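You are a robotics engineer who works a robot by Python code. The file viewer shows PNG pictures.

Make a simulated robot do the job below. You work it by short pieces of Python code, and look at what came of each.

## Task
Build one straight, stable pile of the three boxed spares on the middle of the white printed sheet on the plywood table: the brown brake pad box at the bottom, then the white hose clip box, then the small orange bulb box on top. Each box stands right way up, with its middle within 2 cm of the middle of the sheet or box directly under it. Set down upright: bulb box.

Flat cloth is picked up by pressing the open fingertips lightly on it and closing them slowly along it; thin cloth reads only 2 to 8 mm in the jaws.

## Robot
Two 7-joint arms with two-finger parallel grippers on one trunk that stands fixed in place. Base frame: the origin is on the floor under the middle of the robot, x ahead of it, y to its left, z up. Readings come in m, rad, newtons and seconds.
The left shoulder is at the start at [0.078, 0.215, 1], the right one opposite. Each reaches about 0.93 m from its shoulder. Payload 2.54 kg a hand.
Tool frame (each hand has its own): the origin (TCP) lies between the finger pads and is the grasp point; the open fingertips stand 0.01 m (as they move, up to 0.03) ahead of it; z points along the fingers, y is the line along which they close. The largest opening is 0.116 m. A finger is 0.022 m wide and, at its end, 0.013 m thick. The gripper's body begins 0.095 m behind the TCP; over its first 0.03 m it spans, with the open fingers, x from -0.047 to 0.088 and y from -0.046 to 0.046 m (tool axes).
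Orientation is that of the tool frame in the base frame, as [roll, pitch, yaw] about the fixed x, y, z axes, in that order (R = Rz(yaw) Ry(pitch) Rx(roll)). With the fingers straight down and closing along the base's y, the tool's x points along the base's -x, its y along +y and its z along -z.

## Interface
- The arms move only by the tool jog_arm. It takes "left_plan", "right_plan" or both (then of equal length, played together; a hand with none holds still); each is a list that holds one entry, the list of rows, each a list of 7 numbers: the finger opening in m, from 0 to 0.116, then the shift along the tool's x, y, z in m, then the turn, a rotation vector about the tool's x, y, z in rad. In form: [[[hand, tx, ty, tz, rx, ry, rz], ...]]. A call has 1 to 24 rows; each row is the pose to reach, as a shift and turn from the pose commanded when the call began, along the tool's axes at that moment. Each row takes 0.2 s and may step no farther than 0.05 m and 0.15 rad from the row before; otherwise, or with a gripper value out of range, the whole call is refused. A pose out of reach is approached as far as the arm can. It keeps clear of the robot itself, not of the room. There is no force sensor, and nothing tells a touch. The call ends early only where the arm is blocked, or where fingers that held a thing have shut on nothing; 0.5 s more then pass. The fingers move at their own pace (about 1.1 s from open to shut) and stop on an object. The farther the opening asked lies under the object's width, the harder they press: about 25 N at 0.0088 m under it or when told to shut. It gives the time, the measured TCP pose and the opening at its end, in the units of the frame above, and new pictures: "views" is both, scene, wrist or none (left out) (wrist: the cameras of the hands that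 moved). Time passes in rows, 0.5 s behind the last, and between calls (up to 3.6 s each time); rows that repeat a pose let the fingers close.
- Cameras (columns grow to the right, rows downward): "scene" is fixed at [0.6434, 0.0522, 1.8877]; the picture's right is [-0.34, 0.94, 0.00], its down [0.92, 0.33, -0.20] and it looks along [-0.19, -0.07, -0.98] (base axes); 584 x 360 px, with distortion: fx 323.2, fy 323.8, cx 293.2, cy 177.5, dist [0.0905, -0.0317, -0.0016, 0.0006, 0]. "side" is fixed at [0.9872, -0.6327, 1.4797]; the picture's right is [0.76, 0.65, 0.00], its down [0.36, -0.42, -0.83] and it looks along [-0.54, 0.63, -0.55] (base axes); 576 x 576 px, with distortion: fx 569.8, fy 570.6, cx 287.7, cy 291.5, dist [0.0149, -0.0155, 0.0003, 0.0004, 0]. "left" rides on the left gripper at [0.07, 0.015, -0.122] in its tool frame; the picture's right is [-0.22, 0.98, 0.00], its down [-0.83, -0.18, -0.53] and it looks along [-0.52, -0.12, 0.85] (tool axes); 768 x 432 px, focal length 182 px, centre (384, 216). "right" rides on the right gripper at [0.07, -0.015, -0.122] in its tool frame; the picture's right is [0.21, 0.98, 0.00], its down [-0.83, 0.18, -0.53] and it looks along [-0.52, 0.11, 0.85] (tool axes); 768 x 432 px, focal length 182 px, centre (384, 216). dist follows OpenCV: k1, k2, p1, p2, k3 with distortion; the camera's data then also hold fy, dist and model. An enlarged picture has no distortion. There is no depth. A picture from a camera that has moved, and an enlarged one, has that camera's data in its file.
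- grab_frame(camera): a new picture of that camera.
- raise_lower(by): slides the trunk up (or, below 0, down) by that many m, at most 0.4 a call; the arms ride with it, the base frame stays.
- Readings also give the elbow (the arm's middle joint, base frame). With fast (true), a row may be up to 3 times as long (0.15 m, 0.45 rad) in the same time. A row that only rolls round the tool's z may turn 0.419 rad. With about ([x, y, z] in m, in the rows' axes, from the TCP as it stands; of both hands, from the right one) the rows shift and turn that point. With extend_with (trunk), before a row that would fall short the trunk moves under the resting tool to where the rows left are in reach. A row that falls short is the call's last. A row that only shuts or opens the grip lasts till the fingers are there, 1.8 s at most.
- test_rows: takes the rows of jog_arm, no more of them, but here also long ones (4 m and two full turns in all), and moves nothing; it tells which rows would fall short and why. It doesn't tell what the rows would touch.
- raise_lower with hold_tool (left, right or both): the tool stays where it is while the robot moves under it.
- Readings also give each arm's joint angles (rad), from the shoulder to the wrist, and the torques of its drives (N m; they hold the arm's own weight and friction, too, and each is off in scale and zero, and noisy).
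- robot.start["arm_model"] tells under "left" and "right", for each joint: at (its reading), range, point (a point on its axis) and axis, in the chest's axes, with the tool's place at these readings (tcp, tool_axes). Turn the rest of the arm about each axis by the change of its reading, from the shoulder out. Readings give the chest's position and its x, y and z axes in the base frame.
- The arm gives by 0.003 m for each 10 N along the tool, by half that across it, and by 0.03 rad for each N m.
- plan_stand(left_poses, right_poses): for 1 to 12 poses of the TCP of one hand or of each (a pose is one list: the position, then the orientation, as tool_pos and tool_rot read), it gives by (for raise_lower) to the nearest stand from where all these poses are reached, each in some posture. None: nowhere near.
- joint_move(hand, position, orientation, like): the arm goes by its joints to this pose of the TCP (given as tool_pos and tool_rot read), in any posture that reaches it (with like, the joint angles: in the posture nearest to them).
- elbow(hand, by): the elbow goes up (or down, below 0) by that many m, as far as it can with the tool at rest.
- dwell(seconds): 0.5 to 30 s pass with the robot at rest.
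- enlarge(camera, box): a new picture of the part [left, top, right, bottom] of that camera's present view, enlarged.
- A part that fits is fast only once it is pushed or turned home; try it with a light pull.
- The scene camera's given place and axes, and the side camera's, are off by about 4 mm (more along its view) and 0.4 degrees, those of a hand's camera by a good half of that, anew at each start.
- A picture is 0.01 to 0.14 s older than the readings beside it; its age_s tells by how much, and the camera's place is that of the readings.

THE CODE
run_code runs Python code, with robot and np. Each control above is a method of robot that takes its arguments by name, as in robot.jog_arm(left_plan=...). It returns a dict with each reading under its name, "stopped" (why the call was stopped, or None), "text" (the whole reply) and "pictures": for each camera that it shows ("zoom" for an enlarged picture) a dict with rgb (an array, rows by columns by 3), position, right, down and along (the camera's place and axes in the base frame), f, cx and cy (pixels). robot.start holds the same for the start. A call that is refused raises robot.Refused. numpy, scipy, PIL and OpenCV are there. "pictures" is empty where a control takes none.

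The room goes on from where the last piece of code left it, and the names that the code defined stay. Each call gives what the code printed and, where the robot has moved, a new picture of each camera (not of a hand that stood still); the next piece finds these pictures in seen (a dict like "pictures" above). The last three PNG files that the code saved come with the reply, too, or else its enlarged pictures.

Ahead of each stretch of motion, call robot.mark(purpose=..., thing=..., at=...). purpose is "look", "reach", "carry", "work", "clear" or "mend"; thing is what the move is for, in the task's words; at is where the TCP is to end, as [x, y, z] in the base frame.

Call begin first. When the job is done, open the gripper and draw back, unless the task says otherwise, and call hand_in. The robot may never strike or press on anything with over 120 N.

Request:
begin()

```text
The code runs in /workdir/runs/start0.
t: 0.0
left_tool_pos: [0.3156, 0.1062, 1.1068]
left_tool_rot: [-3.139, -0.001, -3.141]
left_grip_width: 0.116
left_joint angles: [2.234, 0.641, -1.208, 1.913, -0.733, 2.004, -1.567]
left_joint torques: [12.99, -2.83, 4.4, -4.18, -0.08, -0.1, 0.23]
left_elbow: [0.3036, 0.4076, 1.185]
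right_tool_pos: [0.3533, -0.2033, 1.1603]
right_tool_rot: [3.141, 0.001, 3.141]
right_grip_width: 0.1162
right_joint angles: [-0.141, 2.44, 0.923, 1.714, -0.552, 1.888, -2.32]
right_joint torques: [7.7, 4.06, 3.42, -5.29, 0.0, 0.04, -0.02]
right_elbow: [0.1294, -0.4292, 1.2721]
trunk travel left (down, up): [-0.236, 0.053]
chest position: [0.0476, -0.0008, 0.9996]
chest axes: [[1.0, 0.0, 0.0], [0.0, 1.0, 0.0], [0.0, 0.0, 1.0]]
at 0 s; pictures: scene, right, left, side
```

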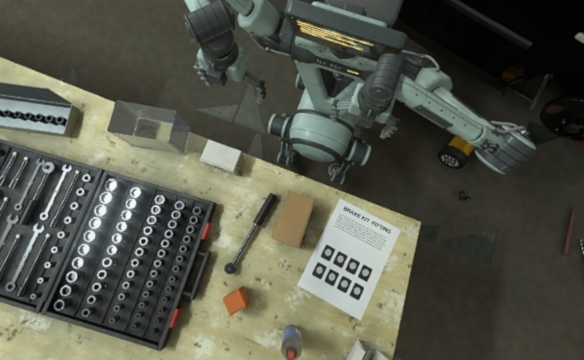

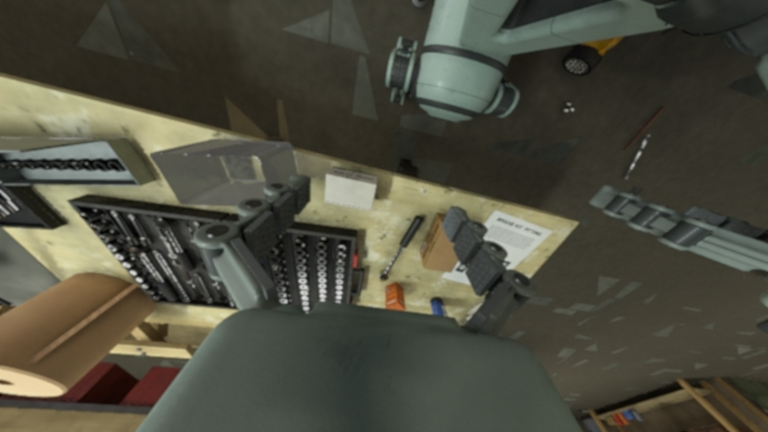

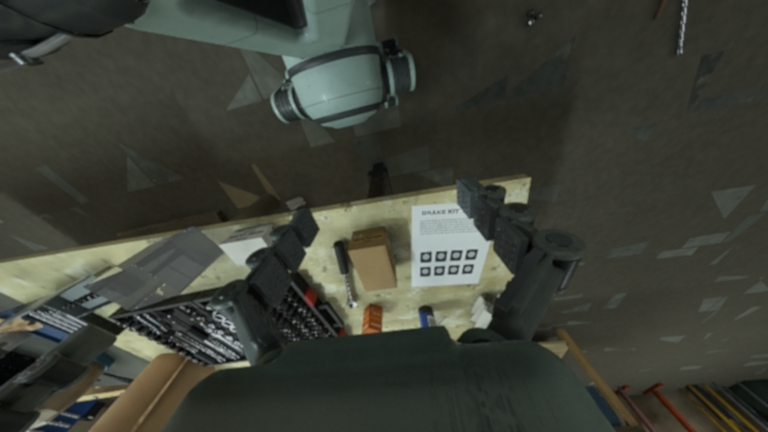

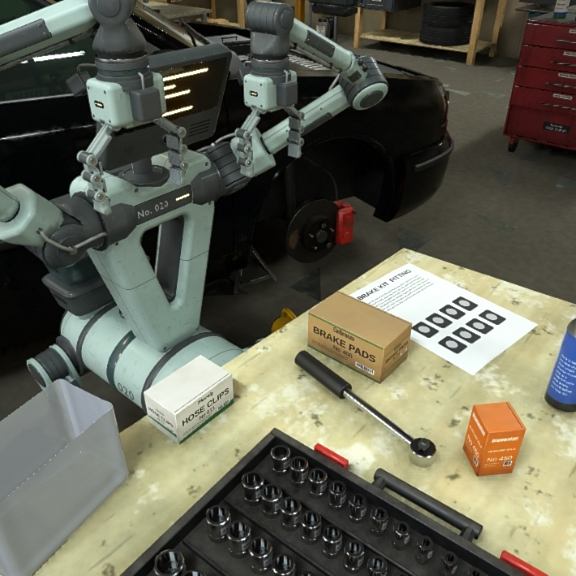

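```python
import pickle
from PIL import Image
print(robot.start.keys())
print(robot.start['arm_model'])
for k,v in robot.start['pictures'].items():
    print(k,{a:b for a,b in v.items() if a!='rgb'})
Z={}
for name,cam,box in [('s_brown','side',[295,275,425,395]),('s_white','side',[130,340,250,460]),('s_or','side',[440,385,550,495])]:
    r=robot.enlarge(camera=cam,box=box)
    Z[name]=r['pictures']['zoom']
    print(name,Z[name]['rgb'].shape,{a:b for a,b in Z[name].items() if a!='rgb'})
    Image.fromarray(Z[name]['rgb']).save(name+'.png')
```

```text
dict_keys(['stopped', 'text', 't', 'left_tool_pos', 'left_tool_rot', 'left_grip_width', 'left_joint angles', 'left_joint torques', 'left_elbow', 'right_tool_pos', 'right_tool_rot', 'right_grip_width', 'right_joint angles', 'right_joint torques', 'right_elbow', 'trunk travel left (down, up)', 'chest position', 'chest axes', 'pictures', 'arm_model'])
{'left': {'at': [2.23455, 0.64141, -1.20847, 1.91358, -0.73251, 2.00399, -1.56696], 'range': [[-1.15192, 2.96706], [-0.40143, 2.56563], [-2.56563, 2.56563], [0.03491, 2.51327], [-2.86234, 2.86234], [-2.00713, 2.00713], [-3.00197, 3.00197]], 'point': [[0.03, 0.1506, 0.0], [0.03, 0.215, 0.0], [0.0963, 0.2778, 0.0518], [0.2554, 0.4094, 0.1853], [0.2684, 0.317, 0.2446], [0.2678, 0.1073, 0.3421], [0.2678, 0.1072, 0.2871]], 'axis': [[0.0, -1.0, 0.0], [-0.6161, 0.0, 0.7877], [-0.6312, -0.5983, -0.4937], [0.7432, -0.2841, -0.6058], [0.0028, 0.9067, -0.4217], [1.0, -0.0028, 0.0007], [-0.0007, 0.0021, 1.0]], 'slides': [False, False, False, False, False, False, False], 'tcp': [0.2679, 0.1069, 0.1071], 'tool_axes': [[-1.0, -0.0011, -0.0007], [-0.0011, 1.0, -0.0021], [0.0007, -0.0021, -1.0]]}, 'right': {'at': [-0.14137, 2.44014, 0.92363, 1.71409, -0.551, 1.88845, -2.32007], 'range': [[-1.15192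, 2.96706], [-0.40143, 2.56563], [-2.56563, 2.56563], [0.03491, 2.51327], [-2.86234, 2.86234], [-2.00713, 2.00713], [-3.00197, 3.00197]], 'point': [[0.03, -0.1506, 0.0], [0.03, -0.215, 0.0], [0.0413, -0.2828, 0.0794], [0.081, -0.4287, 0.2732], [0.1555, -0.364, 0.3234], [0.3051, -0.2033, 0.3956], [0.3051, -0.2032, 0.3406]], 'axis': [[0.0, -1.0, 0.0], [-0.99, 0.0, 0.1408], [0.1076, -0.6453, 0.7563], [-0.7351, 0.4606, 0.4975], [0.6472, 0.6954, 0.3124], [-0.7321, 0.6812, 0.0001], [-0.0001, 0.0001, -1.0]], 'slides': [False, False, False, False, False, False, False], 'tcp': [0.3051, -0.2032, 0.1606], 'tool_axes': [[-1.0, 0.0001, 0.0001], [0.0001, 1.0, 0.0001], [-0.0001, 0.0001, -1.0]]}}
scene {'position': array([0.6434, 0.0522, 1.8877]), 'right': array([-0.3379,  0.9412,  0.    ]), 'down': array([ 0.9226,  0.3313, -0.1979]), 'along': array([-0.1862, -0.0669, -0.9802]), 'f': 323.2, 'cx': 293.2, 'cy': 177.5, 'fy': 323.8, 'dist': array([ 0.0905, -0.0317, -0.0016,  0.0006,  0.    ]), 'model': 'radial', 'age_s': 0.107}
right {'position': array([ 0.2823, -0.2189,  1.282 ]), 'right': array([-0.2134,  0.9769,  0.0012]), 'down': array([0.8266, 0.1799, 0.5333]), 'along': array([ 0.5207,  0.1148, -0.846 ]), 'f': 182.4, 'cx': 384.0, 'cy': 216.0, 'age_s': 0.034}
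left {'position': array([0.2473, 0.1232, 1.2287]), 'right': array([ 0.2148,  0.9766, -0.003 ]), 'down': array([ 0.8259, -0.18  ,  0.5343]), 'along': array([ 0.5214, -0.1172, -0.8453]), 'f': 182.4, 'cx': 384.0, 'cy': 216.0, 'age_s': 0.025}
side {'position': array([ 0.9872, -0.6327,  1.4797]), 'right': array([0.761 , 0.6487, 0.    ]), 'down': array([ 0.3591, -0.4213, -0.8328]), 'along': array([-0.5402,  0.6338, -0.5536]), 'f': 569.8, 'cx': 287.7, 'cy': 291.5, 'fy': 570.6, 'dist': array([ 0.0149, -0.0155,  0.0003,  0.0004,  0.    ]), 'model': 'radial', 'age_s': 0.096}
s_brown (576, 576, 3) {'position': array([ 0.9872, -0.6327,  1.4797]), 'right': array([0.761 , 0.6487, 0.    ]), 'down': array([ 0.3591, -0.4213, -0.8328]), 'along': array([-0.5402,  0.6338, -0.5536]), 'f': 2526.9, 'cx': -32.4, 'cy': 95.6, 'age_s': 0.096}
s_white (576, 576, 3) {'position': array([ 0.9872, -0.6327,  1.4797]), 'right': array([0.761 , 0.6487, 0.    ]), 'down': array([ 0.3591, -0.4213, -0.8328]), 'along': array([-0.5402,  0.6338, -0.5536]), 'f': 2736.6, 'cx': 756.6, 'cy': -231.8, 'age_s': 0.096}
s_or (576, 576, 3) {'position': array([ 0.9872, -0.6327,  1.4797]), 'right': array([0.761 , 0.6487, 0.    ]), 'down': array([ 0.3591, -0.4213, -0.8328]), 'along': array([-0.5402,  0.6338, -0.5536]), 'f': 2995.3, 'cx': -798.2, 'cy': -489.3, 'age_s': 0.096}
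at 0 s; pictures: s_brown.png, s_white.png, s_or.png
```

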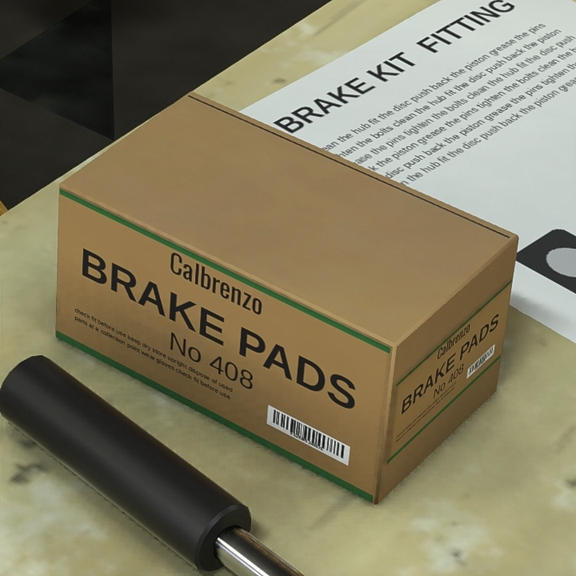

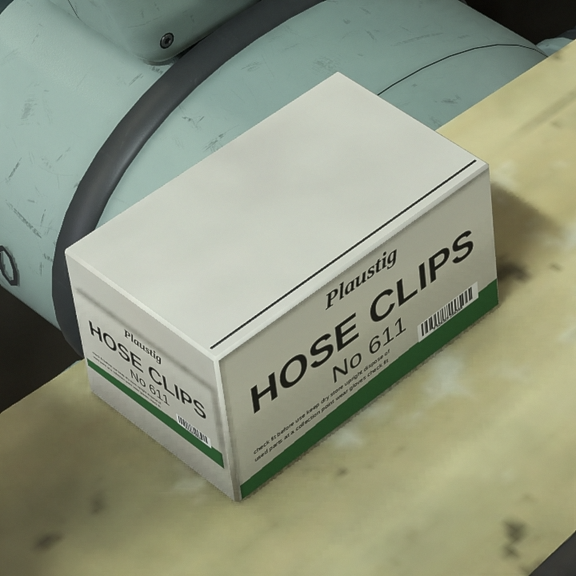

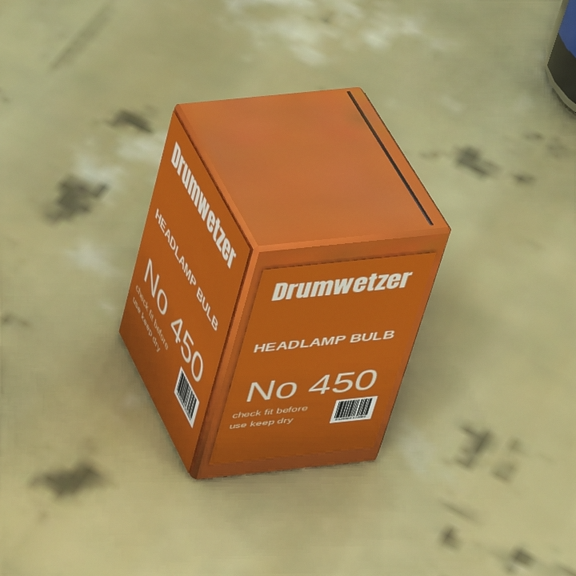

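```python
for name,cam,box in [('c_brown','scene',[245,185,345,255]),('c_white','scene',[175,128,272,188]),('c_or','scene',[190,270,287,330])]:
    r=robot.enlarge(camera=cam,box=box)
    Z[name]=r['pictures']['zoom']
    print(name,Z[name]['rgb'].shape,{a:b for a,b in Z[name].items() if a in('f','cx','cy')})
    Image.fromarray(Z[name]['rgb']).save(name+'.png')
```

```text
c_brown (359, 584, 3) {'f': 1669.4, 'cx': 282.8, 'cy': -38.7}
c_white (359, 584, 3) {'f': 1945.7, 'cx': 707.6, 'cy': 296.4}
c_or (359, 584, 3) {'f': 1972.4, 'cx': 621.2, 'cy': -555.9}
at 0 s; pictures: c_brown.png, c_white.png, c_or.png
```

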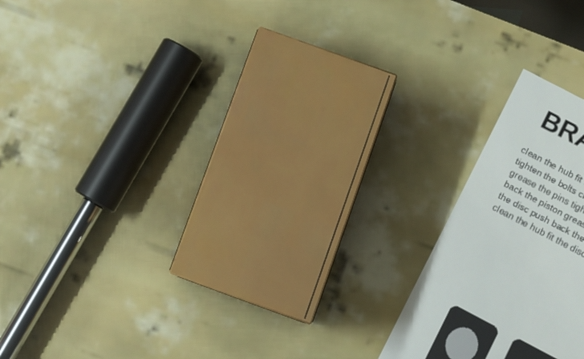

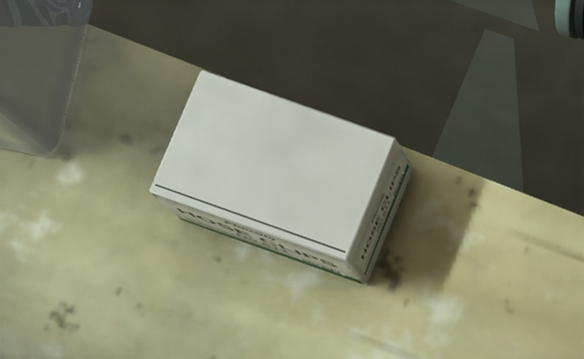

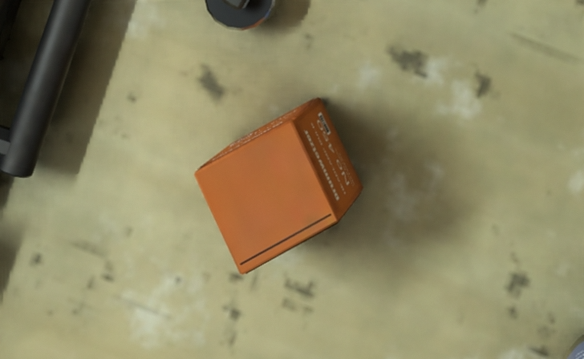

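```python
for name,cam,box in [('c_sheet','scene',[260,185,450,335]),('s_sheet','side',[335,220,555,400])]:
    r=robot.enlarge(camera=cam,box=box)
    Z[name]=r['pictures']['zoom']
    print(name,Z[name]['rgb'].shape,{a:b for a,b in Z[name].items() if a in('f','cx','cy')})
    Image.fromarray(Z[name]['rgb']).save(name+'.png')
r=robot.enlarge(camera='left',box=[310,185,540,345]); Z['l_all']=r['pictures']['zoom']; Image.fromarray(Z['l_all']['rgb']).save('l_all.png')
print({a:b for a,b in Z['l_all'].items() if a!='rgb'})
```

```text
c_sheet (359, 584, 3) {'f': 790.0, 'cx': 144.5, 'cy': -18.4}
s_sheet (576, 576, 3) {'f': 1497.1, 'cx': -124.3, 'cy': 239.4}
{'position': array([0.2473, 0.1232, 1.2287]), 'right': array([ 0.2148,  0.9766, -0.003 ]), 'down': array([ 0.8259, -0.18  ,  0.5343]), 'along': array([ 0.5214, -0.1172, -0.8453]), 'f': 492.4, 'cx': 273.3, 'cy': 83.7, 'age_s': 0.025}
at 0 s; pictures: c_sheet.png, s_sheet.png, l_all.png
```

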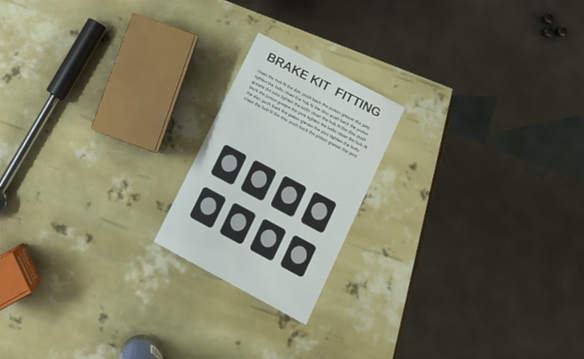

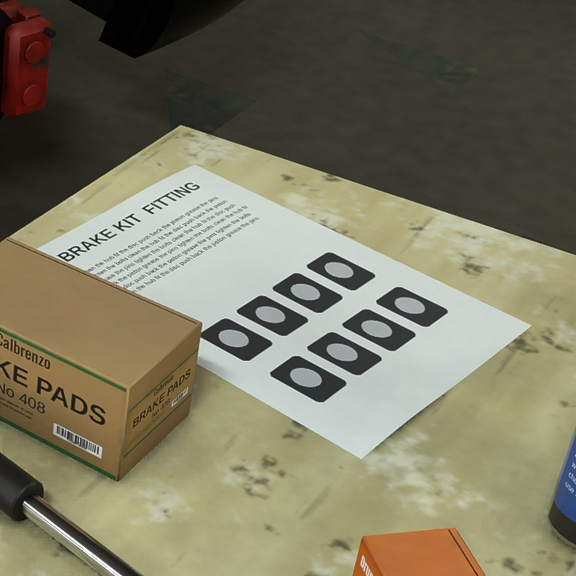

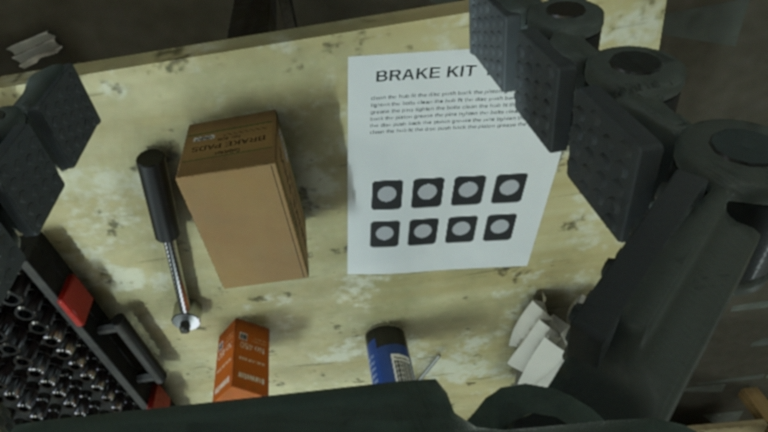

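```python
np.set_printoptions(precision=4,suppress=True)
def ray(p,u,v):
    d=np.array(p['along'])+np.array(p['right'])*(u-p['cx'])/p['f']+np.array(p['down'])*(v-p['cy'])/p['f']
    return np.array(p['position']),d/np.linalg.norm(d)
def proj(p,X):
    d=np.array(X)-p['position']; z=d@p['along']
    return np.array([p['cx']+p['f']*(d@p['right'])/z,p['cy']+p['f']*(d@p['down'])/z])
def tri(obs):
    A=np.zeros((3,3));b=np.zeros(3);rs=[]
    for n,u,v in obs:
        o,d=ray(Z[n],u,v);M=np.eye(3)-np.outer(d,d);A+=M;b+=M@o;rs.append((o,M))
    X=np.linalg.solve(A,b)
    return X,[round(float(np.linalg.norm(M@(X-o))),4) for o,M in rs]
def onz(n,u,v,z):
    o,d=ray(Z[n] if isinstance(n,str) else n,u,v);return o+d*(z-o[2])/d[2]
P={
'b1':[('s_brown',60,183),('c_brown',259,27)],
'b2':[('s_brown',192,92),('c_brown',396,74)],
'b3':[('s_brown',518,237),('c_brown',311,323)],
'b4':[('s_brown',394,345),('c_brown',169,271)],
'w1':[('s_white',65,251),('c_white',202,70)],
'w2':[('s_white',338,72),('c_white',395,138)],
'w3':[('s_white',490,165),('c_white',347,261)],
'w4':[('s_white',217,360),('c_white',149,192)],
'w3b':[('s_white',498,305),('c_white',366,283)],
'w4b':[('s_white',239,502),('c_white',179,219)],
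'o1':[('s_or',177,104),('c_or',292,120)],
'o2':[('s_or',360,87),('c_or',338,222)],
'o3':[('s_or',451,230),('c_or',242,274)],
'o4':[('s_or',256,248),('c_or',195,173)],
'o1b':[('s_or',119,333),('c_or',321,97)],
'sh3':[('s_sheet',532,325),('c_sheet',307,324)],
'sh4':[('s_sheet',361,458),('c_sheet',154,241)],
'sh2':[('s_sheet',196,165),('c_sheet',404,108)],
'tc':[('s_sheet',180,125),('c_sheet',452,89)],
}
T={}
for k,o in P.items():
    T[k],e=tri(o);print(k,T[k],e)
for k in ['b1','b2','b3','b4','sh3','sh4','o1','o1b']: print(k,proj(Z['l_all'],T[k]))
```

```text
b1 [ 0.5027 -0.0128  0.9176] [0.002, 0.002]
b2 [0.5021 0.0723 0.9162] [0.0026, 0.0026]
b3 [0.6526 0.0727 0.9157] [0.0018, 0.0018]
b4 [ 0.6528 -0.0133  0.9177] [0.002, 0.002]
w1 [ 0.433  -0.307   0.9017] [0.0019, 0.0019]
w2 [ 0.4334 -0.1971  0.9019] [0.0021, 0.0021]
w3 [ 0.5032 -0.1965  0.9015] [0.0019, 0.0019]
w4 [ 0.5038 -0.3072  0.9028] [0.0016, 0.0016]
w3b [ 0.5027 -0.1972  0.8411] [0.0021, 0.0021]
w4b [ 0.504  -0.3073  0.8434] [0.0017, 0.0017]
o1 [ 0.8157 -0.0484  0.9276] [0.0017, 0.0017]
o2 [ 0.8496 -0.0122  0.9279] [0.0011, 0.0011]
o3 [ 0.8858 -0.0452  0.9277] [0.0015, 0.0015]
o4 [ 0.8522 -0.082   0.9281] [0.0014, 0.0014]
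o1b [ 0.8156 -0.0479  0.8407] [0.0014, 0.0014]
sh3 [0.7872 0.3189 0.8389] [0.002, 0.002]
sh4 [0.7578 0.1061 0.8415] [0.0017, 0.0017]
sh2 [0.4904 0.3594 0.8387] [0.0024, 0.0024]
tc [0.4444 0.4122 0.8376] [0.0017, 0.0017]
b1 [181.247  166.3535]
b2 [280.6086 147.9806]
b3 [312.8541 264.1295]
b4 [227.8335 277.7995]
sh3 [531.4347 253.1779]
sh4 [351.1469 263.7774]
o1 [234.8622 376.3899]
o1b [239.7926 307.4799]
at 0 s; pictures: none, as the robot has not moved
```

```python
for name,cam,box in [('r_white','right',[290,150,430,229]),('r_rest','right',[370,195,600,324]),('l_brown','left',[320,215,460,294])]:
    r=robot.enlarge(camera=cam,box=box)
    Z[name]=r['pictures']['zoom']
    print(name,Z[name]['rgb'].shape,{a:b for a,b in Z[name].items() if a in('f','cx','cy')})
    Image.fromarray(Z[name]['rgb']).save(name+'.png')
    for k in T:
        q=proj(Z[name],T[k])
        if 0<q[0]<768 and 0<q[1]<432: print('  ',k,q.round(0))
```

```text
r_white (432, 768, 3) {'f': 997.3, 'cx': 515.2, 'cy': 360.9}
   w1 [212. 120.]
   w2 [487. 178.]
   w3 [457. 324.]
   w4 [202. 279.]
   w3b [462. 261.]
   w4b [234. 222.]
r_rest (432, 768, 3) {'f': 609.0, 'cx': 46.7, 'cy': 70.7}
   b1 [256. 105.]
   b2 [362. 123.]
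   b3 [280. 256.]
   b4 [188. 244.]
   w3 [11. 48.]
   w3b [14. 10.]
   o1 [100. 359.]
   o2 [126. 383.]
   o3 [ 86. 398.]
   o4 [ 58. 376.]
   o1b [ 95. 285.]
   sh3 [410. 313.]
   sh4 [246. 271.]
   sh2 [623. 115.]
   tc [711.  83.]
l_brown (432, 768, 3) {'f': 997.3, 'cx': 351.2, 'cy': 5.5}
   b1 [165. 173.]
   b2 [366. 136.]
   b3 [431. 371.]
   b4 [259. 399.]
   sh4 [509. 370.]
at 0 s; pictures: r_white.png, r_rest.png, l_brown.png
```

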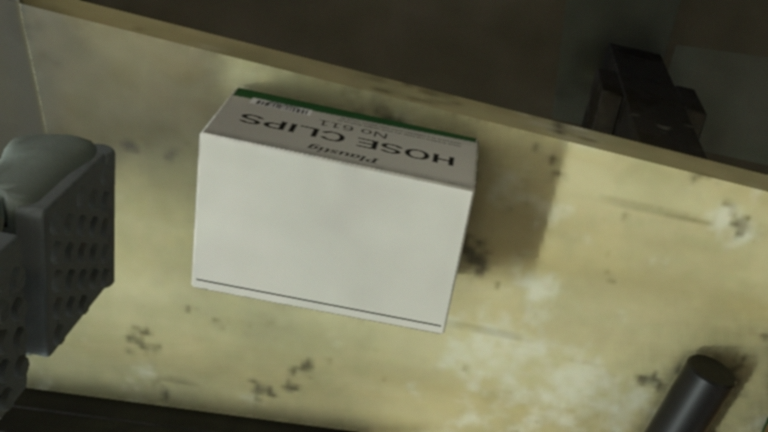

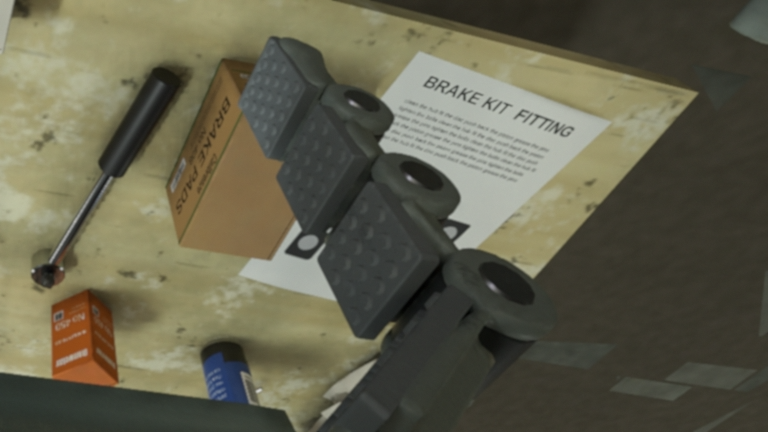

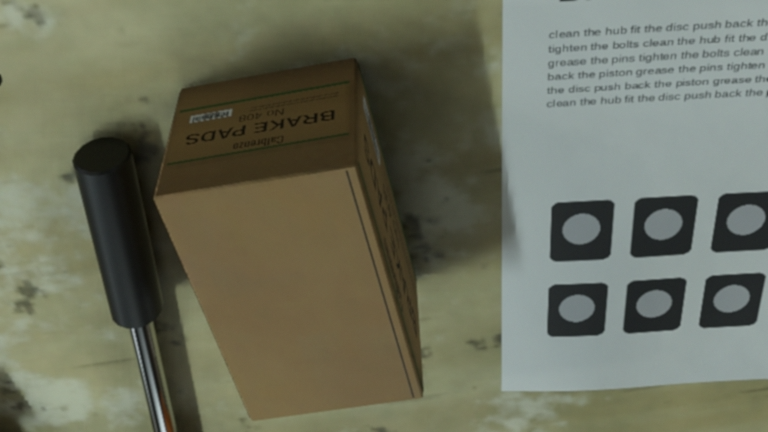

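```python
from scipy.optimize import least_squares
from scipy.spatial.transform import Rotation as Rot
P['b1']+=[('l_brown',155,197)];P['b2']+=[('l_brown',357,165)];P['b3']+=[('l_brown',422,397),('r_rest',271,260)];P['b4']+=[('l_brown',251,420),('r_rest',180,246)]
P['b1b']=[('l_brown',181,89),('s_brown',55,338),('r_rest',222,59)]
P['b2b']=[('l_brown',355,58)]
P['b4b']=[('s_brown',378,505),('r_rest',166,185)]
P['w1']+=[('r_white',200,132)];P['w2']+=[('r_white',473,190)];P['w3']+=[('r_white',443,333)];P['w4']+=[('r_white',191,286)]
P['w1b']=[('r_white',238,88),('s_white',91,394)];P['w2b']=[('r_white',476,139)]
P['sh4']+=[('l_brown',501,391),('r_rest',239,274)];P['sh3']+=[('l_all',528,266)];P['sh2']+=[('r_rest',610,122)]
P['sh1']=[('c_sheet',259,32),('r_rest',418,51),('l_all',347,56)]
P['tc']+=[('r_rest',698,93)]
P['o1b']+=[('r_rest',88,289),('l_all',236,318)];P['o1']+=[('r_rest',93,360)]
P['o4b']=[('s_or',194,480)];P['o3b']=[('s_or',378,461)];P['o2b']=[('c_or',362,189)]
camof=lambda n:n.split('_')[0]
def corners(c,yaw,lx,ly,z):
    R=np.array([[np.cos(yaw),-np.sin(yaw)],[np.sin(yaw),np.cos(yaw)]])
    return [np.r_[c+R@np.array([sx*lx/2,sy*ly/2]),z] for sx,sy in[(-1,-1),(-1,1),(1,1),(1,-1)]]
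def model(x):
    zt=x[0];M={}
    for j,n in enumerate(['b','w','o']):
        q=x[1+6*j:7+6*j]
        for i,c in enumerate(corners(q[:2],q[2],q[3],q[4],zt+q[5])):
            M[f'{n}{i+1}']=c;M[f'{n}{i+1}b']=np.r_[c[:2],zt]
    q=x[19:24]
    for i,c in enumerate(corners(q[:2],q[2],q[3],q[4],zt)):M[f'sh{i+1}']=c
    M['tc']=np.r_[x[24:26],zt]
    return M
cams=['c','s','l','r']
def adj(p,d):
    B=np.array([p['right'],p['down'],p['along']]).T
    B2=B@Rot.from_rotvec(d[3:]).as_matrix()
    q=dict(p);q['position']=p['position']+B@d[:3];q['right'],q['down'],q['along']=B2.T
    return q
def res(x):
    M=model(x);r=[]
    for k,o in P.items():
        for n,u,v in o:
            j=cams.index(camof(n));p=adj(Z[n],x[26+6*j:32+6*j])
            r+=list((proj(p,M[k])-[u,v])/1.5)
    for j in range(4):
        s=np.array([.004,.004,.006,.007,.007,.007])*(1 if j<2 else .55)
        r+=list(x[26+6*j:32+6*j]/s)
    return np.array(r)
x0=np.r_[.84,.5775,.03,0,.15,.085,.076,.468,-.252,0,.07,.11,.06,.851,-.047,-.75,.05,.05,.087,.624,.233,-.136,.3,.215,.444,.412,np.zeros(24)]
s=least_squares(res,x0);X=s.x
sd=np.sqrt(np.diag(np.linalg.inv(s.jac.T@s.jac)))
print('table',X[0],sd[0])
for j,n in enumerate('bwo'):print(n,X[1+6*j:7+6*j],sd[1+6*j:7+6*j])
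print('sheet',X[19:24],sd[19:24]);print(X[26:].reshape(4,6));print(np.abs(s.fun).max(),np.sqrt((s.fun**2).mean()))
```

```text
table 0.8487259702174748 0.0028595412819281654
b [ 0.5807  0.0246 -0.0012  0.1489  0.0841  0.0744] [0.002  0.0018 0.0032 0.0008 0.0005 0.0005]
w [ 0.4723 -0.255   0.0001  0.0693  0.1091  0.0593] [0.0018 0.0018 0.0033 0.0005 0.0006 0.0005]
o [ 0.8514 -0.0518 -0.7416  0.0491  0.0493  0.0846] [0.0028 0.0019 0.0049 0.0004 0.0004 0.0006]
sheet [ 0.627   0.2245 -0.1393  0.2966  0.2109] [0.0023 0.0024 0.0032 0.0016 0.0014]
[[-0.0021  0.0019  0.0041 -0.0013 -0.0037  0.0027]
 [-0.001   0.0024 -0.0006  0.0049 -0.001   0.0008]
 [-0.0002 -0.0014  0.0015  0.0034 -0.0004  0.0004]
 [ 0.0009  0.0016 -0.0044 -0.0003  0.0014 -0.0018]]
1.6016544446177174 0.530786705465
at 0 s; pictures: none, as the robot has not moved
```

```python
for name,cam,box in [('s_hands','side',[50,0,330,230]),('s_rat','side',[340,376,576,576]),('c_rat','scene',[130,230,340,360])]:
    r=robot.enlarge(camera=cam,box=box)
    Z[name]=r['pictures']['zoom']
    Image.fromarray(Z[name]['rgb']).save(name+'.png')
```

```text
at 0 s; pictures: s_hands.png, s_rat.png, c_rat.png
```

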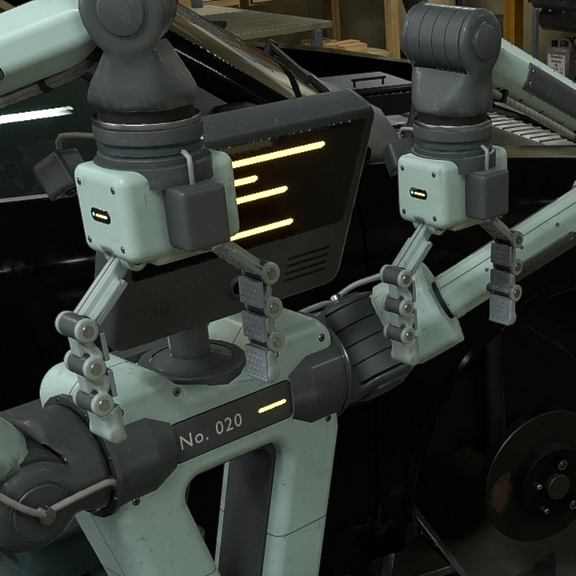

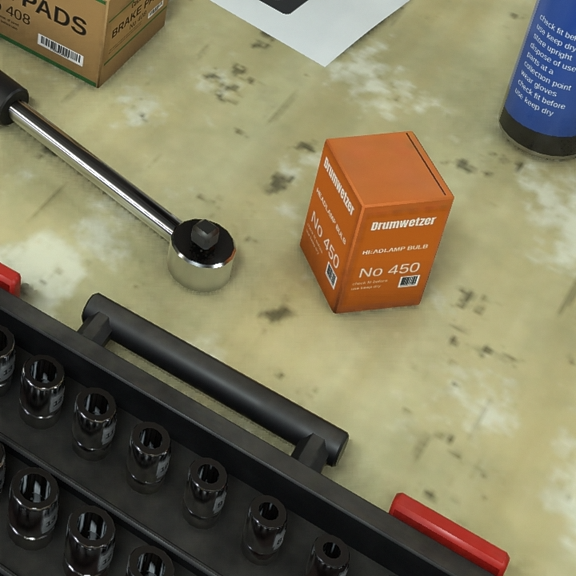

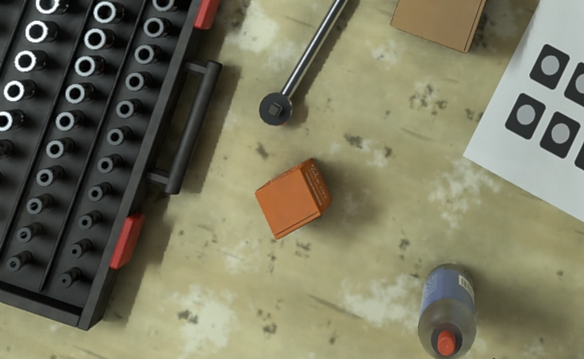

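```python
def A(n,p=None):
    j=cams.index(camof(n));return adj(Z[n] if p is None else p,X[26+6*j:32+6*j])
def tri2(obs):
    Am=np.zeros((3,3));b=np.zeros(3);rs=[]
    for n,u,v in obs:
        o,d=ray(A(n),u,v);M=np.eye(3)-np.outer(d,d);Am+=M;b+=M@o;rs.append((o,M))
    Y=np.linalg.solve(Am,b)
    return Y,[round(float(np.linalg.norm(M@(Y-o))),4) for o,M in rs]
Z['s_0']=robot.start['pictures']['side'];Z['c_0']=robot.start['pictures']['scene'];Z['r_0']=robot.start['pictures']['right']
print('ratchet top',tri2([('s_rat',205,229),('c_rat',274,110)]))
print('handle',tri2([('s_rat',96,300),('c_rat',215,63)]),tri2([('s_rat',338,432),('c_rat',171,193)]))
print('socket',tri2([('s_rat',42,368),('c_rat',126,109)]),tri2([('s_rat',205,470),('c_rat',99,192)]))
print('can',onz(A('c_rat'),450,290,.849))
print('bin',tri2([('s_0',112,404),('c_0',168,141)]),tri2([('s_0',61,379),('c_0',177,110)]))
print('rat grip',onz(A('c_brown'),183,47,.864),onz(A('c_brown'),96,200,.864))
AM=robot.start['arm_model']
def fk(h,q,chest):
    m=AM[h];R=np.eye(3);t=np.zeros(3);pts=[]
    for i in range(7):
        p=np.array(m['point'][i]);a=np.array(m['axis'][i]);a=a/np.linalg.norm(a)
        pts.append(R@p+t+chest)
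        Ri=Rot.from_rotvec(a*(q[i]-m['at'][i])).as_matrix()
        t=t+R@(p-Ri@p);R=R@Ri
    return R@np.array(m['tcp'])+t+chest,R@np.array(m['tool_axes']).T,np.array(pts)
ch=np.array(robot.start['chest position'])
for h in AM:
    for e in [0.035,.3,.5,.8]:
        q=np.array(AM[h]['at']);q[3]=e;p,R,pts=fk(h,q,ch);print(h,e,np.linalg.norm(pts[5]-pts[1]))
R0=np.diag([-1.,1,-1])
def ori(head,lean):
    return (Rot.from_euler('z',head,degrees=True)*Rot.from_euler('y',-lean,degrees=True)).as_matrix()@R0
rpy=lambda R:list(Rot.from_matrix(R).as_euler('xyz'))
CMD={h:(np.array(robot.start[h+'_tool_pos']),Rot.from_euler('xyz',robot.start[h+'_tool_rot']).as_matrix()) for h in AM}
def row(h,g,p,R):
    p0,Rc=CMD[h];return [float(g)]+list(map(float,Rc.T@(np.array(p)-p0)))+list(map(float,Rot.from_matrix(Rc.T@R).as_rotvec()))
def test(h,L):
    r=robot.test_rows(**{h+'_plan':[[row(h,.1,p,ori(a,b)) for p,a,b in L]]});print(r['text']);return r
r=test('left',[((.5807,.0246,1.0),0,0),((.5807,.0246,.9),0,0),((.5807,.0246,.95),0,0),((.627,.2245,.95),-8,0),((.627,.2245,.9),-8,0),((.627,.2245,1.0),-8,0)])
print(r.keys())
r=test('right',[((.472,-.255,1.0),-90,25),((.472,-.255,.89),-90,25),((.472,-.255,1.0),-90,25),((.627,.2245,1.0),-8,25),((.627,.2245,.96),-8,25),((.60,.2245,1.03),-8,25)])
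```

```text
ratchet top (array([ 0.7799, -0.1063,  0.8804]), [0.0003, 0.0003])
handle (array([ 0.7576, -0.1844,  0.8762]), [0.001, 0.001]) (array([ 0.8927, -0.1769,  0.88  ]), [0.0015, 0.0015])
socket (array([ 0.8013, -0.2549,  0.923 ]), [0.0265, 0.0265]) (array([ 0.884 , -0.2478,  0.9175]), [0.0267, 0.0267])
can [0.8922 0.1319 0.849 ]
bin (array([ 0.4977, -0.3917,  0.9846]), [0.0013, 0.0013]) (array([ 0.4015, -0.406 ,  0.9797]), [0.0037, 0.0037])
rat grip [ 0.5254 -0.0619  0.864 ] [ 0.6308 -0.0791  0.864 ]
left 0.035 0.6906483098262491
left 0.3 0.688281587028378
left 0.5 0.6784973575809218
left 0.8 0.6511618167669935
right 0.035 0.6906180041586019
right 0.3 0.6882467318772758
right 0.5 0.6784594553654313
right 0.8 0.6511200384356468
every row is in reach
dict_keys(['stopped', 'text', 'every row is in reach', 'pictures'])
right hand would fall short: row 4, 5, 6 (row 4: joint 2, 6 at its end (1 is at the shoulder); short by 0.425 m and 1.222 rad; the last pose is in reach with the trunk moved by 0.05 m; with extend_with the robot looks for a place from which the rows are in reach)
at 0 s; pictures: scene, side
```

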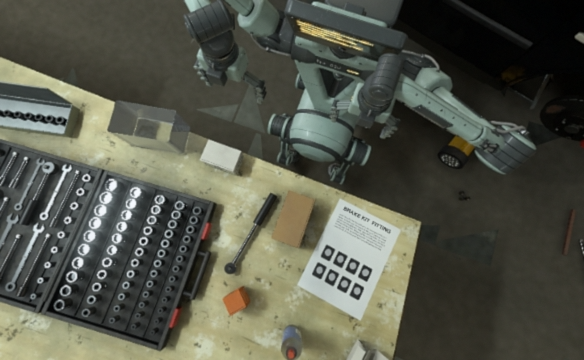

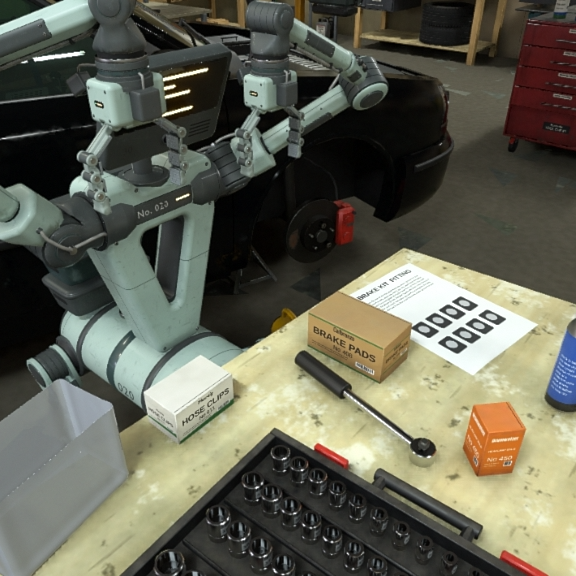

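```python
B=[((.5807,.0246,.9),0,0),((.627,.2245,.9),-8,0),((.627,.2245,1.0),-8,0)]
for ln in [0,15,25]:
    print('left white',ln)
    test('left',B+[((.472,-.255,.98),-90,ln),((.472,-.255,.89),-90,ln),((.472,-.255,.98),-90,ln),((.627,.2245,1.0),-8,ln),((.627,.2245,.96),-8,ln),((.627,.2245,1.04),-8,ln)])
for ln in [35,40,45,50,55]:
    print('left orange',ln)
    zz=ori(-42.5,ln)[:,2];p=np.array([.8514,-.0518,.91])
    test('left',B+[(p-.08*zz,-42.5,ln),(p,-42.5,ln),(p+[-.03,0,.14],-42.5,ln),((.627,.2245,1.08),-8,ln),((.627,.2245,1.045),-8,ln),((.56,.2245,1.13),-8,ln)])
for ln in [35,45]:
    print('right orange',ln)
    zz=ori(47.5,ln)[:,2];p=np.array([.8514,-.0518,.91])
    test('right',[(p-.08*zz,47.5,ln),(p,47.5,ln),(p+[-.03,0,.14],47.5,ln),((.627,.2245,1.08),82,ln),((.627,.2245,1.045),82,ln)])
```

```text
left white 0
left hand would fall short: row 4, 5, 6, 7 (row 4: joint 6, 7 at its end (1 is at the shoulder); short by 0.133 m and 0.384 rad; another posture of the arm reaches the last pose; with extend_with the robot looks for a place from which the rows are in reach)
left white 15
left hand would fall short: row 4, 5, 6, 7 (row 4: joint 7 at its end (1 is at the shoulder); short by 0.108 m and 0.314 rad; another posture of the arm reaches the last pose; with extend_with the robot looks for a place from which the rows are in reach)
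left white 25
left hand would fall short: row 4, 5, 6, 7 (row 4: joint 7 at its end (1 is at the shoulder); short by 0.093 m and 0.279 rad; another posture of the arm reaches the last pose; with extend_with the robot looks for a place from which the rows are in reach)
left orange 35
left hand would fall short: row 4, 5, 6, 7 (row 4: joint 7 at its end (1 is at the shoulder); short by 0.113 m and 0.314 rad; another posture of the arm reaches the last pose; with extend_with the robot looks for a place from which the rows are in reach)
left orange 40
left hand would fall short: row 4, 5, 6, 7 (row 4: joint 7 at its end (1 is at the shoulder); short by 0.092 m and 0.279 rad; another posture of the arm reaches the last pose; with extend_with the robot looks for a place from which the rows are in reach)
left orange 45
left hand would fall short: row 4, 5, 6, 7 (row 4: joint 7 at its end (1 is at the shoulder); short by 0.072 m and 0.227 rad; another posture of the arm reaches the last pose; with extend_with the robot looks for a place from which the rows are in reach)
left orange 50
left hand would fall short: row 4, 5, 6, 7 (row 4: joint 7 at its end (1 is at the shoulder); short by 0.052 m and 0.192 rad; another posture of the arm reaches the last pose; with extend_with the robot looks for a place from which the rows are in reach)
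left orange 55
left hand would fall short: row 4, 5, 6 (row 4: joint 7 at its end (1 is at the shoulder); short by 0.024 m and 0.087 rad; another posture of the arm reaches the last pose; with extend_with the robot looks for a place from which the rows are in reach)
right orange 35
right hand would fall short: row 1, 2, 3, 4, 5 (row 1: joint 1, 2 at its end (1 is at the shoulder); short by 0.165 m and 0.332 rad; another posture of the arm reaches the last pose; with extend_with the robot looks for a place from which the rows are in reach)
right orange 45
right hand would fall short: row 1, 2, 3, 4, 5 (row 1: joint 1, 7 at its end (1 is at the shoulder); short by 0.126 m and 0.279 rad; another posture of the arm reaches the last pose; with extend_with the robot looks for a place from which the rows are in reach)
at 0 s; pictures: scene, side
```

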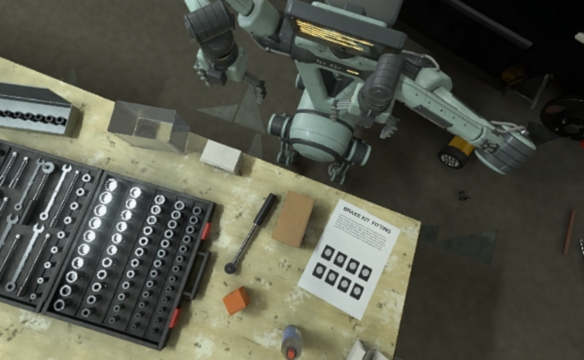

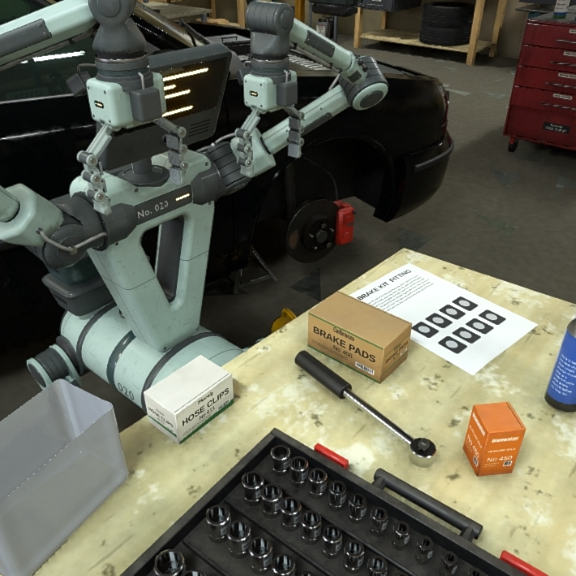

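```python
def ori(head,lean,roll=0,side=0):
    return (Rot.from_euler('z',head,degrees=True)*Rot.from_euler('y',-lean,degrees=True)).as_matrix()@R0@Rot.from_euler('z',roll,degrees=True).as_matrix()
def err(h,q,p,R,chest):
    pp,RR,pts=fk(h,q,chest);return np.r_[np.array(p)-pp,Rot.from_matrix(R@RR.T).as_rotvec()]
def ikstep(h,q,p,R,chest,n=30,lim=True):
    q=q.copy();rg=np.array(AM[h]['range'])
    for _ in range(n):
        e=err(h,q,p,R,chest)
        if np.abs(e).max()<1e-4:break
        J=np.array([(e-err(h,q+1e-5*np.eye(7)[i],p,R,chest))/1e-5 for i in range(7)]).T
        dq=J.T@np.linalg.solve(J@J.T+1e-4*np.eye(6),e)
        q+=dq*min(1,.2/np.abs(dq).max())
        if lim:q[:6]=np.clip(q,rg[:,0]+.03,rg[:,1]-.03)[:6]
    return q,np.abs(e).max()
def sim(h,L,q=None,chest=ch):
    q=np.array(AM[h]['at']) if q is None else np.array(q)
    p0,Ra,_=fk(h,q,chest)
    for p,R in L:
        rv=Rot.from_matrix(Ra.T@R).as_rotvec()
        for s in np.linspace(0,1,12)[1:]:
            q,e=ikstep(h,q,p0+(np.array(p)-p0)*s,Ra@Rot.from_rotvec(rv*s).as_matrix(),chest,n=15)
        pts=fk(h,q,chest)[2]
        print(np.round(p,3),q.round(2),round(e,4),'el',pts[3].round(2),'wr',pts[5].round(2))
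        p0,Ra=np.array(p),R
    return q
pb=np.array([.5807,.0246,.9]);ps=np.array([.627,.2245,.9]);pw=np.array([.4723,-.255,.89]);po=np.array([.8514,-.0518,.91])
up=np.array([0,0,1.])
print('left, camera toward robot')
sim('left',[(pb,ori(0,0)),(ps,ori(-8,0)),(pw,ori(-90,15)),(ps+.06*up,ori(-8,15)),(po,ori(-42.5,50)),(ps+.14*up,ori(-8,50))])
print('left, white with +90')
sim('left',[(pb,ori(0,0)),(ps,ori(-8,0)),(pw,ori(90,-15)),(ps+.06*up,ori(172,-15)),(po,ori(-42.5,50,180)),(ps+.14*up,ori(-8,50,180))])
```

```text
left, camera toward robot
[0.581 0.025 0.9  ] [ 1.8   0.34 -1.53  1.4  -1.37  1.73 -2.06] 0.0 el [0.41 0.31 1.08] wr [0.58 0.02 1.13]
[0.627 0.224 0.9  ] [ 1.79  0.68 -1.54  1.34 -1.44  1.78 -2.6 ] 0.0 el [0.36 0.42 1.06] wr [0.63 0.22 1.14]
[ 0.472 -0.255  0.89 ] [ 1.72 -0.17 -1.41  1.27 -1.44  1.49 -3.25] 0.0 el [0.41 0.14 1.06] wr [ 0.47 -0.19  1.12]
[0.627 0.224 0.96 ] [ 1.86  0.79 -1.45  1.54 -1.53  1.68 -2.52] 0.0 el [0.33 0.45 1.08] wr [0.57 0.23 1.19]
[ 0.851 -0.052  0.91 ] [ 1.58  0.12 -1.31  0.72 -1.6   0.88 -3.35] 0.0 el [0.43 0.24 1.01] wr [0.72 0.07 1.06]
[0.627 0.224 1.04 ] [ 1.88  1.03 -1.36  1.95 -1.87  1.34 -2.32] 0.0 el [0.26 0.5  1.06] wr [0.45 0.25 1.19]
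left, white with +90
[0.581 0.025 0.9  ] [ 1.8   0.34 -1.53  1.4  -1.37  1.73 -2.06] 0.0 el [0.41 0.31 1.08] wr [0.58 0.02 1.13]
[0.627 0.224 0.9  ] [ 1.79  0.68 -1.54  1.34 -1.44  1.78 -2.6 ] 0.0 el [0.36 0.42 1.06] wr [0.63 0.22 1.14]
[ 0.472 -0.255  0.89 ] [ 1.85 -0.16 -1.56  1.27 -1.26  1.36 -0.14] 0.0 el [0.41 0.14 1.1 ] wr [ 0.47 -0.19  1.12]
[0.627 0.224 0.96 ] [ 2.08  0.78 -1.78  1.54 -1.37  1.52  0.6 ] 0.0 el [0.31 0.45 1.12] wr [0.57 0.23 1.19]
[ 0.851 -0.052  0.91 ] [ 1.65  0.13 -1.54  0.72 -1.39  0.8  -0.21] 0.0 el [0.43 0.24 1.03] wr [0.72 0.07 1.06]
[0.627 0.224 1.04 ] [ 2.19  1.04 -1.75  1.95 -1.78  1.17  0.86] 0.0 el [0.24 0.51 1.11] wr [0.45 0.25 1.19]
at 0 s; pictures: none, as the robot has not moved
```

```python
from math import comb
G={'left':.116,'right':.116}
def sm(t):t=np.clip(t,0,1);return t*t*(3-2*t)
def path(h,ctrl,R=None,g=None,n=None,vmax=.04,rwin=(0,1),gwin=(0,1),start=None):
    p0,Ra=CMD[h] if start is None else start[:2];g0=G[h] if start is None else start[2]
    R=Ra if R is None else R;g=g0 if g is None else g
    C=np.array([p0]+[np.array(c,float) for c in ctrl]);k=len(C)-1
    u=np.linspace(0,1,400);Bz=sum(comb(k,i)*((1-u)**(k-i)*u**i)[:,None]*C[i] for i in range(k+1))
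    S=np.r_[0,np.cumsum(np.linalg.norm(np.diff(Bz,axis=0),axis=1))]+np.arange(400)*1e-12
    rv=Rot.from_matrix(Ra.T@R).as_rotvec()
    def gen(n):
        out=[]
        for t in np.linspace(0,1,n+1)[1:]:
            s=.25*t+.75*sm(t)
            p=np.array([np.interp(s*S[-1],S,Bz[:,j]) for j in range(3)])
            tt=np.clip((t-rwin[0])/(rwin[1]-rwin[0]),0,1);a=.4*tt+.6*sm(tt)
            b=np.clip((t-gwin[0])/(gwin[1]-gwin[0]),0,1)
            out.append((p,Ra@Rot.from_rotvec(rv*a).as_matrix(),g0+(g-g0)*b))
        return out
    if n:return gen(n)
    for n in range(2,60):
        o=[(p0,Ra,g0)]+gen(n)
        if all(np.linalg.norm(a[0]-b[0])<=vmax and Rot.from_matrix(a[1].T@b[1]).magnitude()<=.135 for a,b in zip(o,o[1:])):return o[1:]
def rows(h,L):return [[row(h,g,p,R) for p,R,g in L]]
def show(r,hs=('left',)):
    print('t',r['t'],'stopped',r['stopped'],'chest',r.get('chest position'))
    for h in hs:
        Rm=Rot.from_euler('xyz',r[h+'_tool_rot']).as_matrix()
        print(h,r[h+'_tool_pos'],'cmd',CMD[h][0],'roterr',Rot.from_matrix(Rm@CMD[h][1].T).as_rotvec(),'grip',r[h+'_grip_width'])
        print('  q',r[h+'_joint angles'],'tau',r[h+'_joint torques'],'elbow',r[h+'_elbow'])
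LOG=[]
def play(views=None,**pl):
    kw={h+'_plan':rows(h,L) for h,L in pl.items()}
    t=robot.test_rows(**kw)
    if 'every row is in reach' not in t['text']:raise Exception(t['text'])
    if views:kw['views']=views
    r=robot.jog_arm(**kw)
    for h,L in pl.items():CMD[h]=(L[-1][0],L[-1][1]);G[h]=L[-1][2]
    show(r,pl.keys());LOG.append(r)
    if r['stopped']:print(r['text'])
    return r
pb=np.array([.5807,.0246,.895])
robot.mark(purpose='reach',thing='brown brake pad box',at=list(pb))
L=path('left',[[.5807,.0246,1.09],[.5807,.0246,.965]],R=ori(0,0));print(len(L))
r=play(left=L)
```

```text
12
t 2.8 stopped None chest [0.0477, -0.0007, 0.9998]
left [0.5808, 0.0256, 0.9666] cmd [0.5807 0.0246 0.965 ] roterr [-0.0026  0.001   0.0006] grip 0.116
  q [2.07, 0.291, -1.758, 1.299, -1.103, 1.665, -2.155] tau [23.2, -0.1, 6.02, -2.4, -0.1, -0.18, 0.29] elbow [0.3776, 0.2987, 1.1612]
at 3 s; pictures: scene, left, side
```

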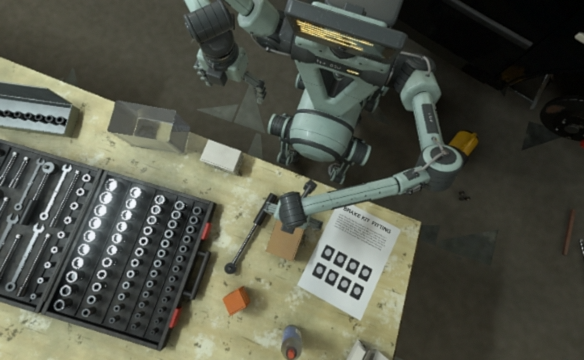

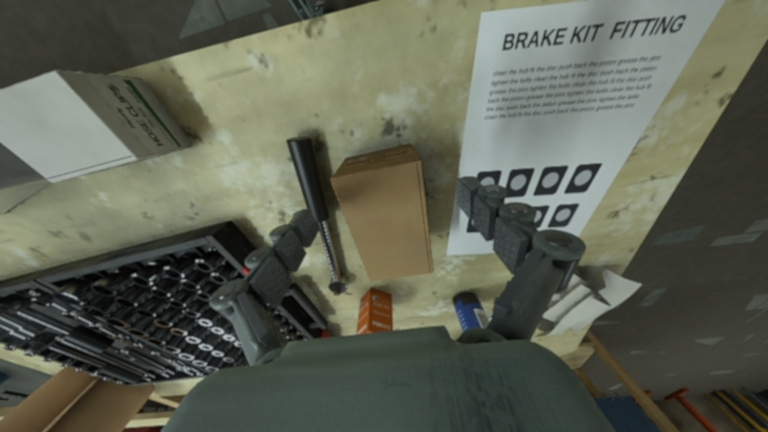

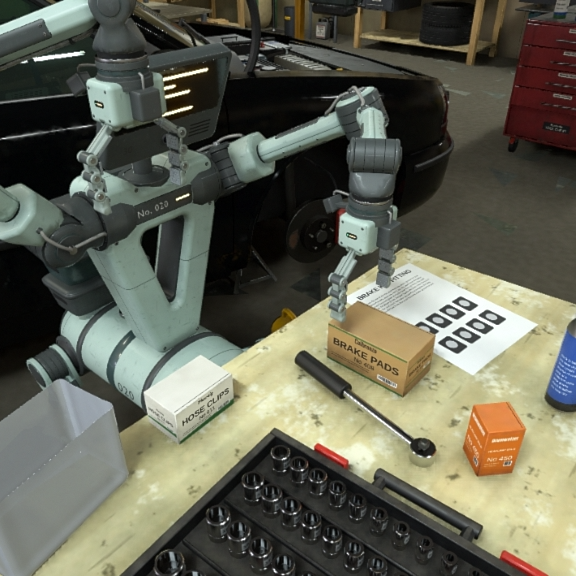

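```python
M=model(X)
def zoom(name,cam,box,keys=None):
    r=robot.enlarge(camera=cam,box=box)
    Z[name]=r['pictures']['zoom'];im=Z[name]['rgb']
    Image.fromarray(im).save(name+'.png')
    out={}
    for k in (keys or M):
        q=proj(A(name),M[k])
        if 0<q[0]<im.shape[1] and 0<q[1]<im.shape[0]: out[k]=tuple(int(round(a)) for a in q)
    print(name,out)
zoom('s_b2','side',[315,285,445,405]);zoom('c_b2','scene',[240,195,340,265]);zoom('l_b2','left',[260,135,540,293])
```

```text
s_b2 {'b2': (103, 47), 'b2b': (95, 197), 'b3': (430, 191), 'b3b': (407, 347), 'b4': (306, 301), 'b4b': (287, 461), 'sh1': (119, 86)}
c_b2 {'b2': (422, 24), 'b2b': (415, 39), 'b3': (336, 272), 'b3b': (335, 270), 'b4': (196, 221), 'b4b': (205, 222), 'sh1': (548, 18)}
l_b2 {'b3': (475, 287), 'b3b': (444, 200), 'b4': (283, 318), 'b4b': (296, 227), 'o1b': (306, 414), 'sh4': (512, 327)}
at 3 s; pictures: s_b2.png, c_b2.png, l_b2.png
```

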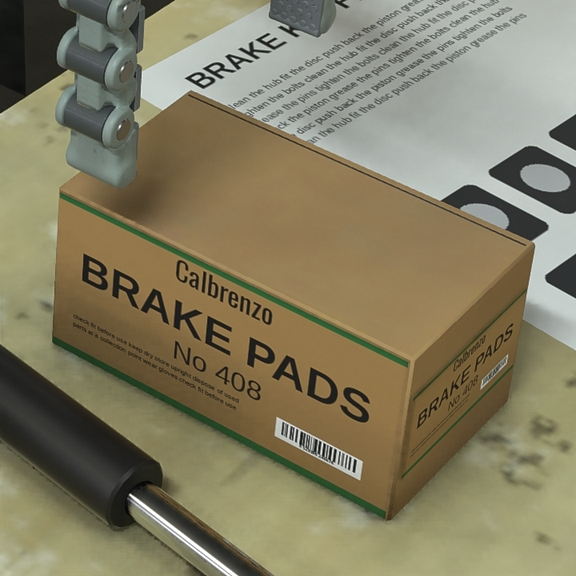

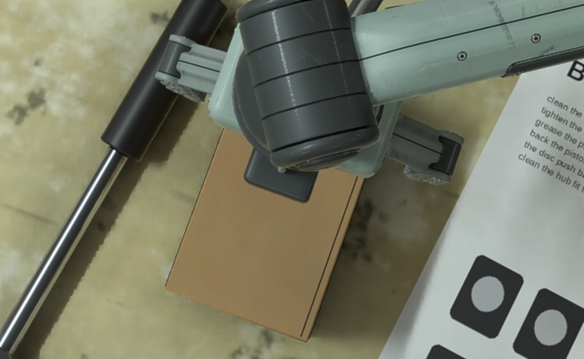

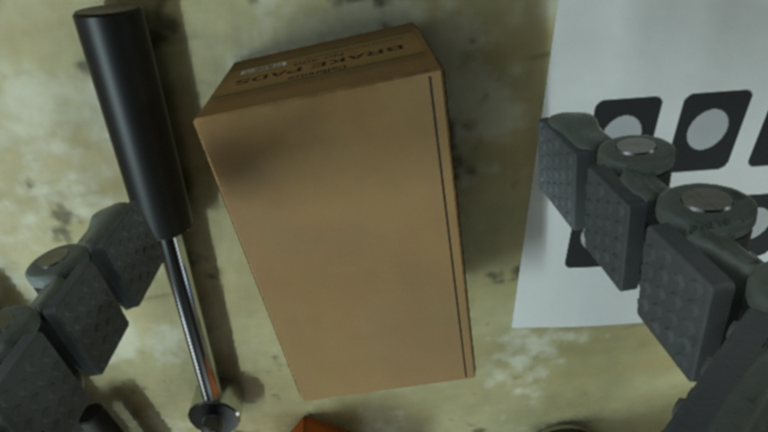

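```python
DIM={'b':X[4:7],'w':X[10:13],'o':X[16:19]}
def fitbox(n,obs,x0,full=False):
    lx,ly,lz=DIM[n]
    def pts(x):
        R=Rot.from_euler('xyz',[x[4],x[5],x[3]] if full else [0,0,x[3]]).as_matrix();o={}
        for i,(sx,sy) in enumerate([(-1,-1),(-1,1),(1,1),(1,-1)]):
            o[f'{i+1}']=x[:3]+R@[sx*lx/2,sy*ly/2,lz/2];o[f'{i+1}b']=x[:3]+R@[sx*lx/2,sy*ly/2,-lz/2]
        return o
    f=lambda x:np.concatenate([proj(A(im),pts(x)[k])-[u,v] for im,k,u,v in obs])
    s=least_squares(f,np.r_[x0,[0,0] if full else []]);print(n,s.x,'bottom',s.x[2]-lz/2,'top',s.x[2]+lz/2,'res',np.abs(s.fun).max());return s.x
ob=[('s_b2','1',60,187),('s_b2','2',192,91),('s_b2','3',535,243),('s_b2','4',411,359),('s_b2','4b',389,521),('s_b2','1b',52,344),('c_b2','4',165,288),('c_b2','3',307,341),('l_b2','1',193,120),('l_b2','2',442,68),('l_b2','3',475,377),('l_b2','4',302,400)]
xb=fitbox('b',ob,[.62,.025,.886,0]);fitbox('b',ob[-4:],xb)
for k in ['w2','w3','w4','w3b','sh1','o1','o1b']:print(k,proj(A('l',seen['left']),M[k]))
```

```text
b [ 0.6286  0.019   0.8903 -0.008 ] bottom 0.8530995720806093 top 0.9275178413286266 res 15.832523548995908
b [ 0.6343  0.0201  0.888  -0.0042] bottom 0.850757482466949 top 0.9251757517149664 res 1.0673673750603712
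w2 [61.6814 70.7639]
w3 [141.9721 159.0532]
w4 [ 55.9743 181.5966]
w3b [195.592  146.4291]
sh1 [481.3055  16.5411]
o1 [368.1491 330.7028]
o1b [371.3793 286.4723]
at 3 s; pictures: none, as the robot has not moved
```

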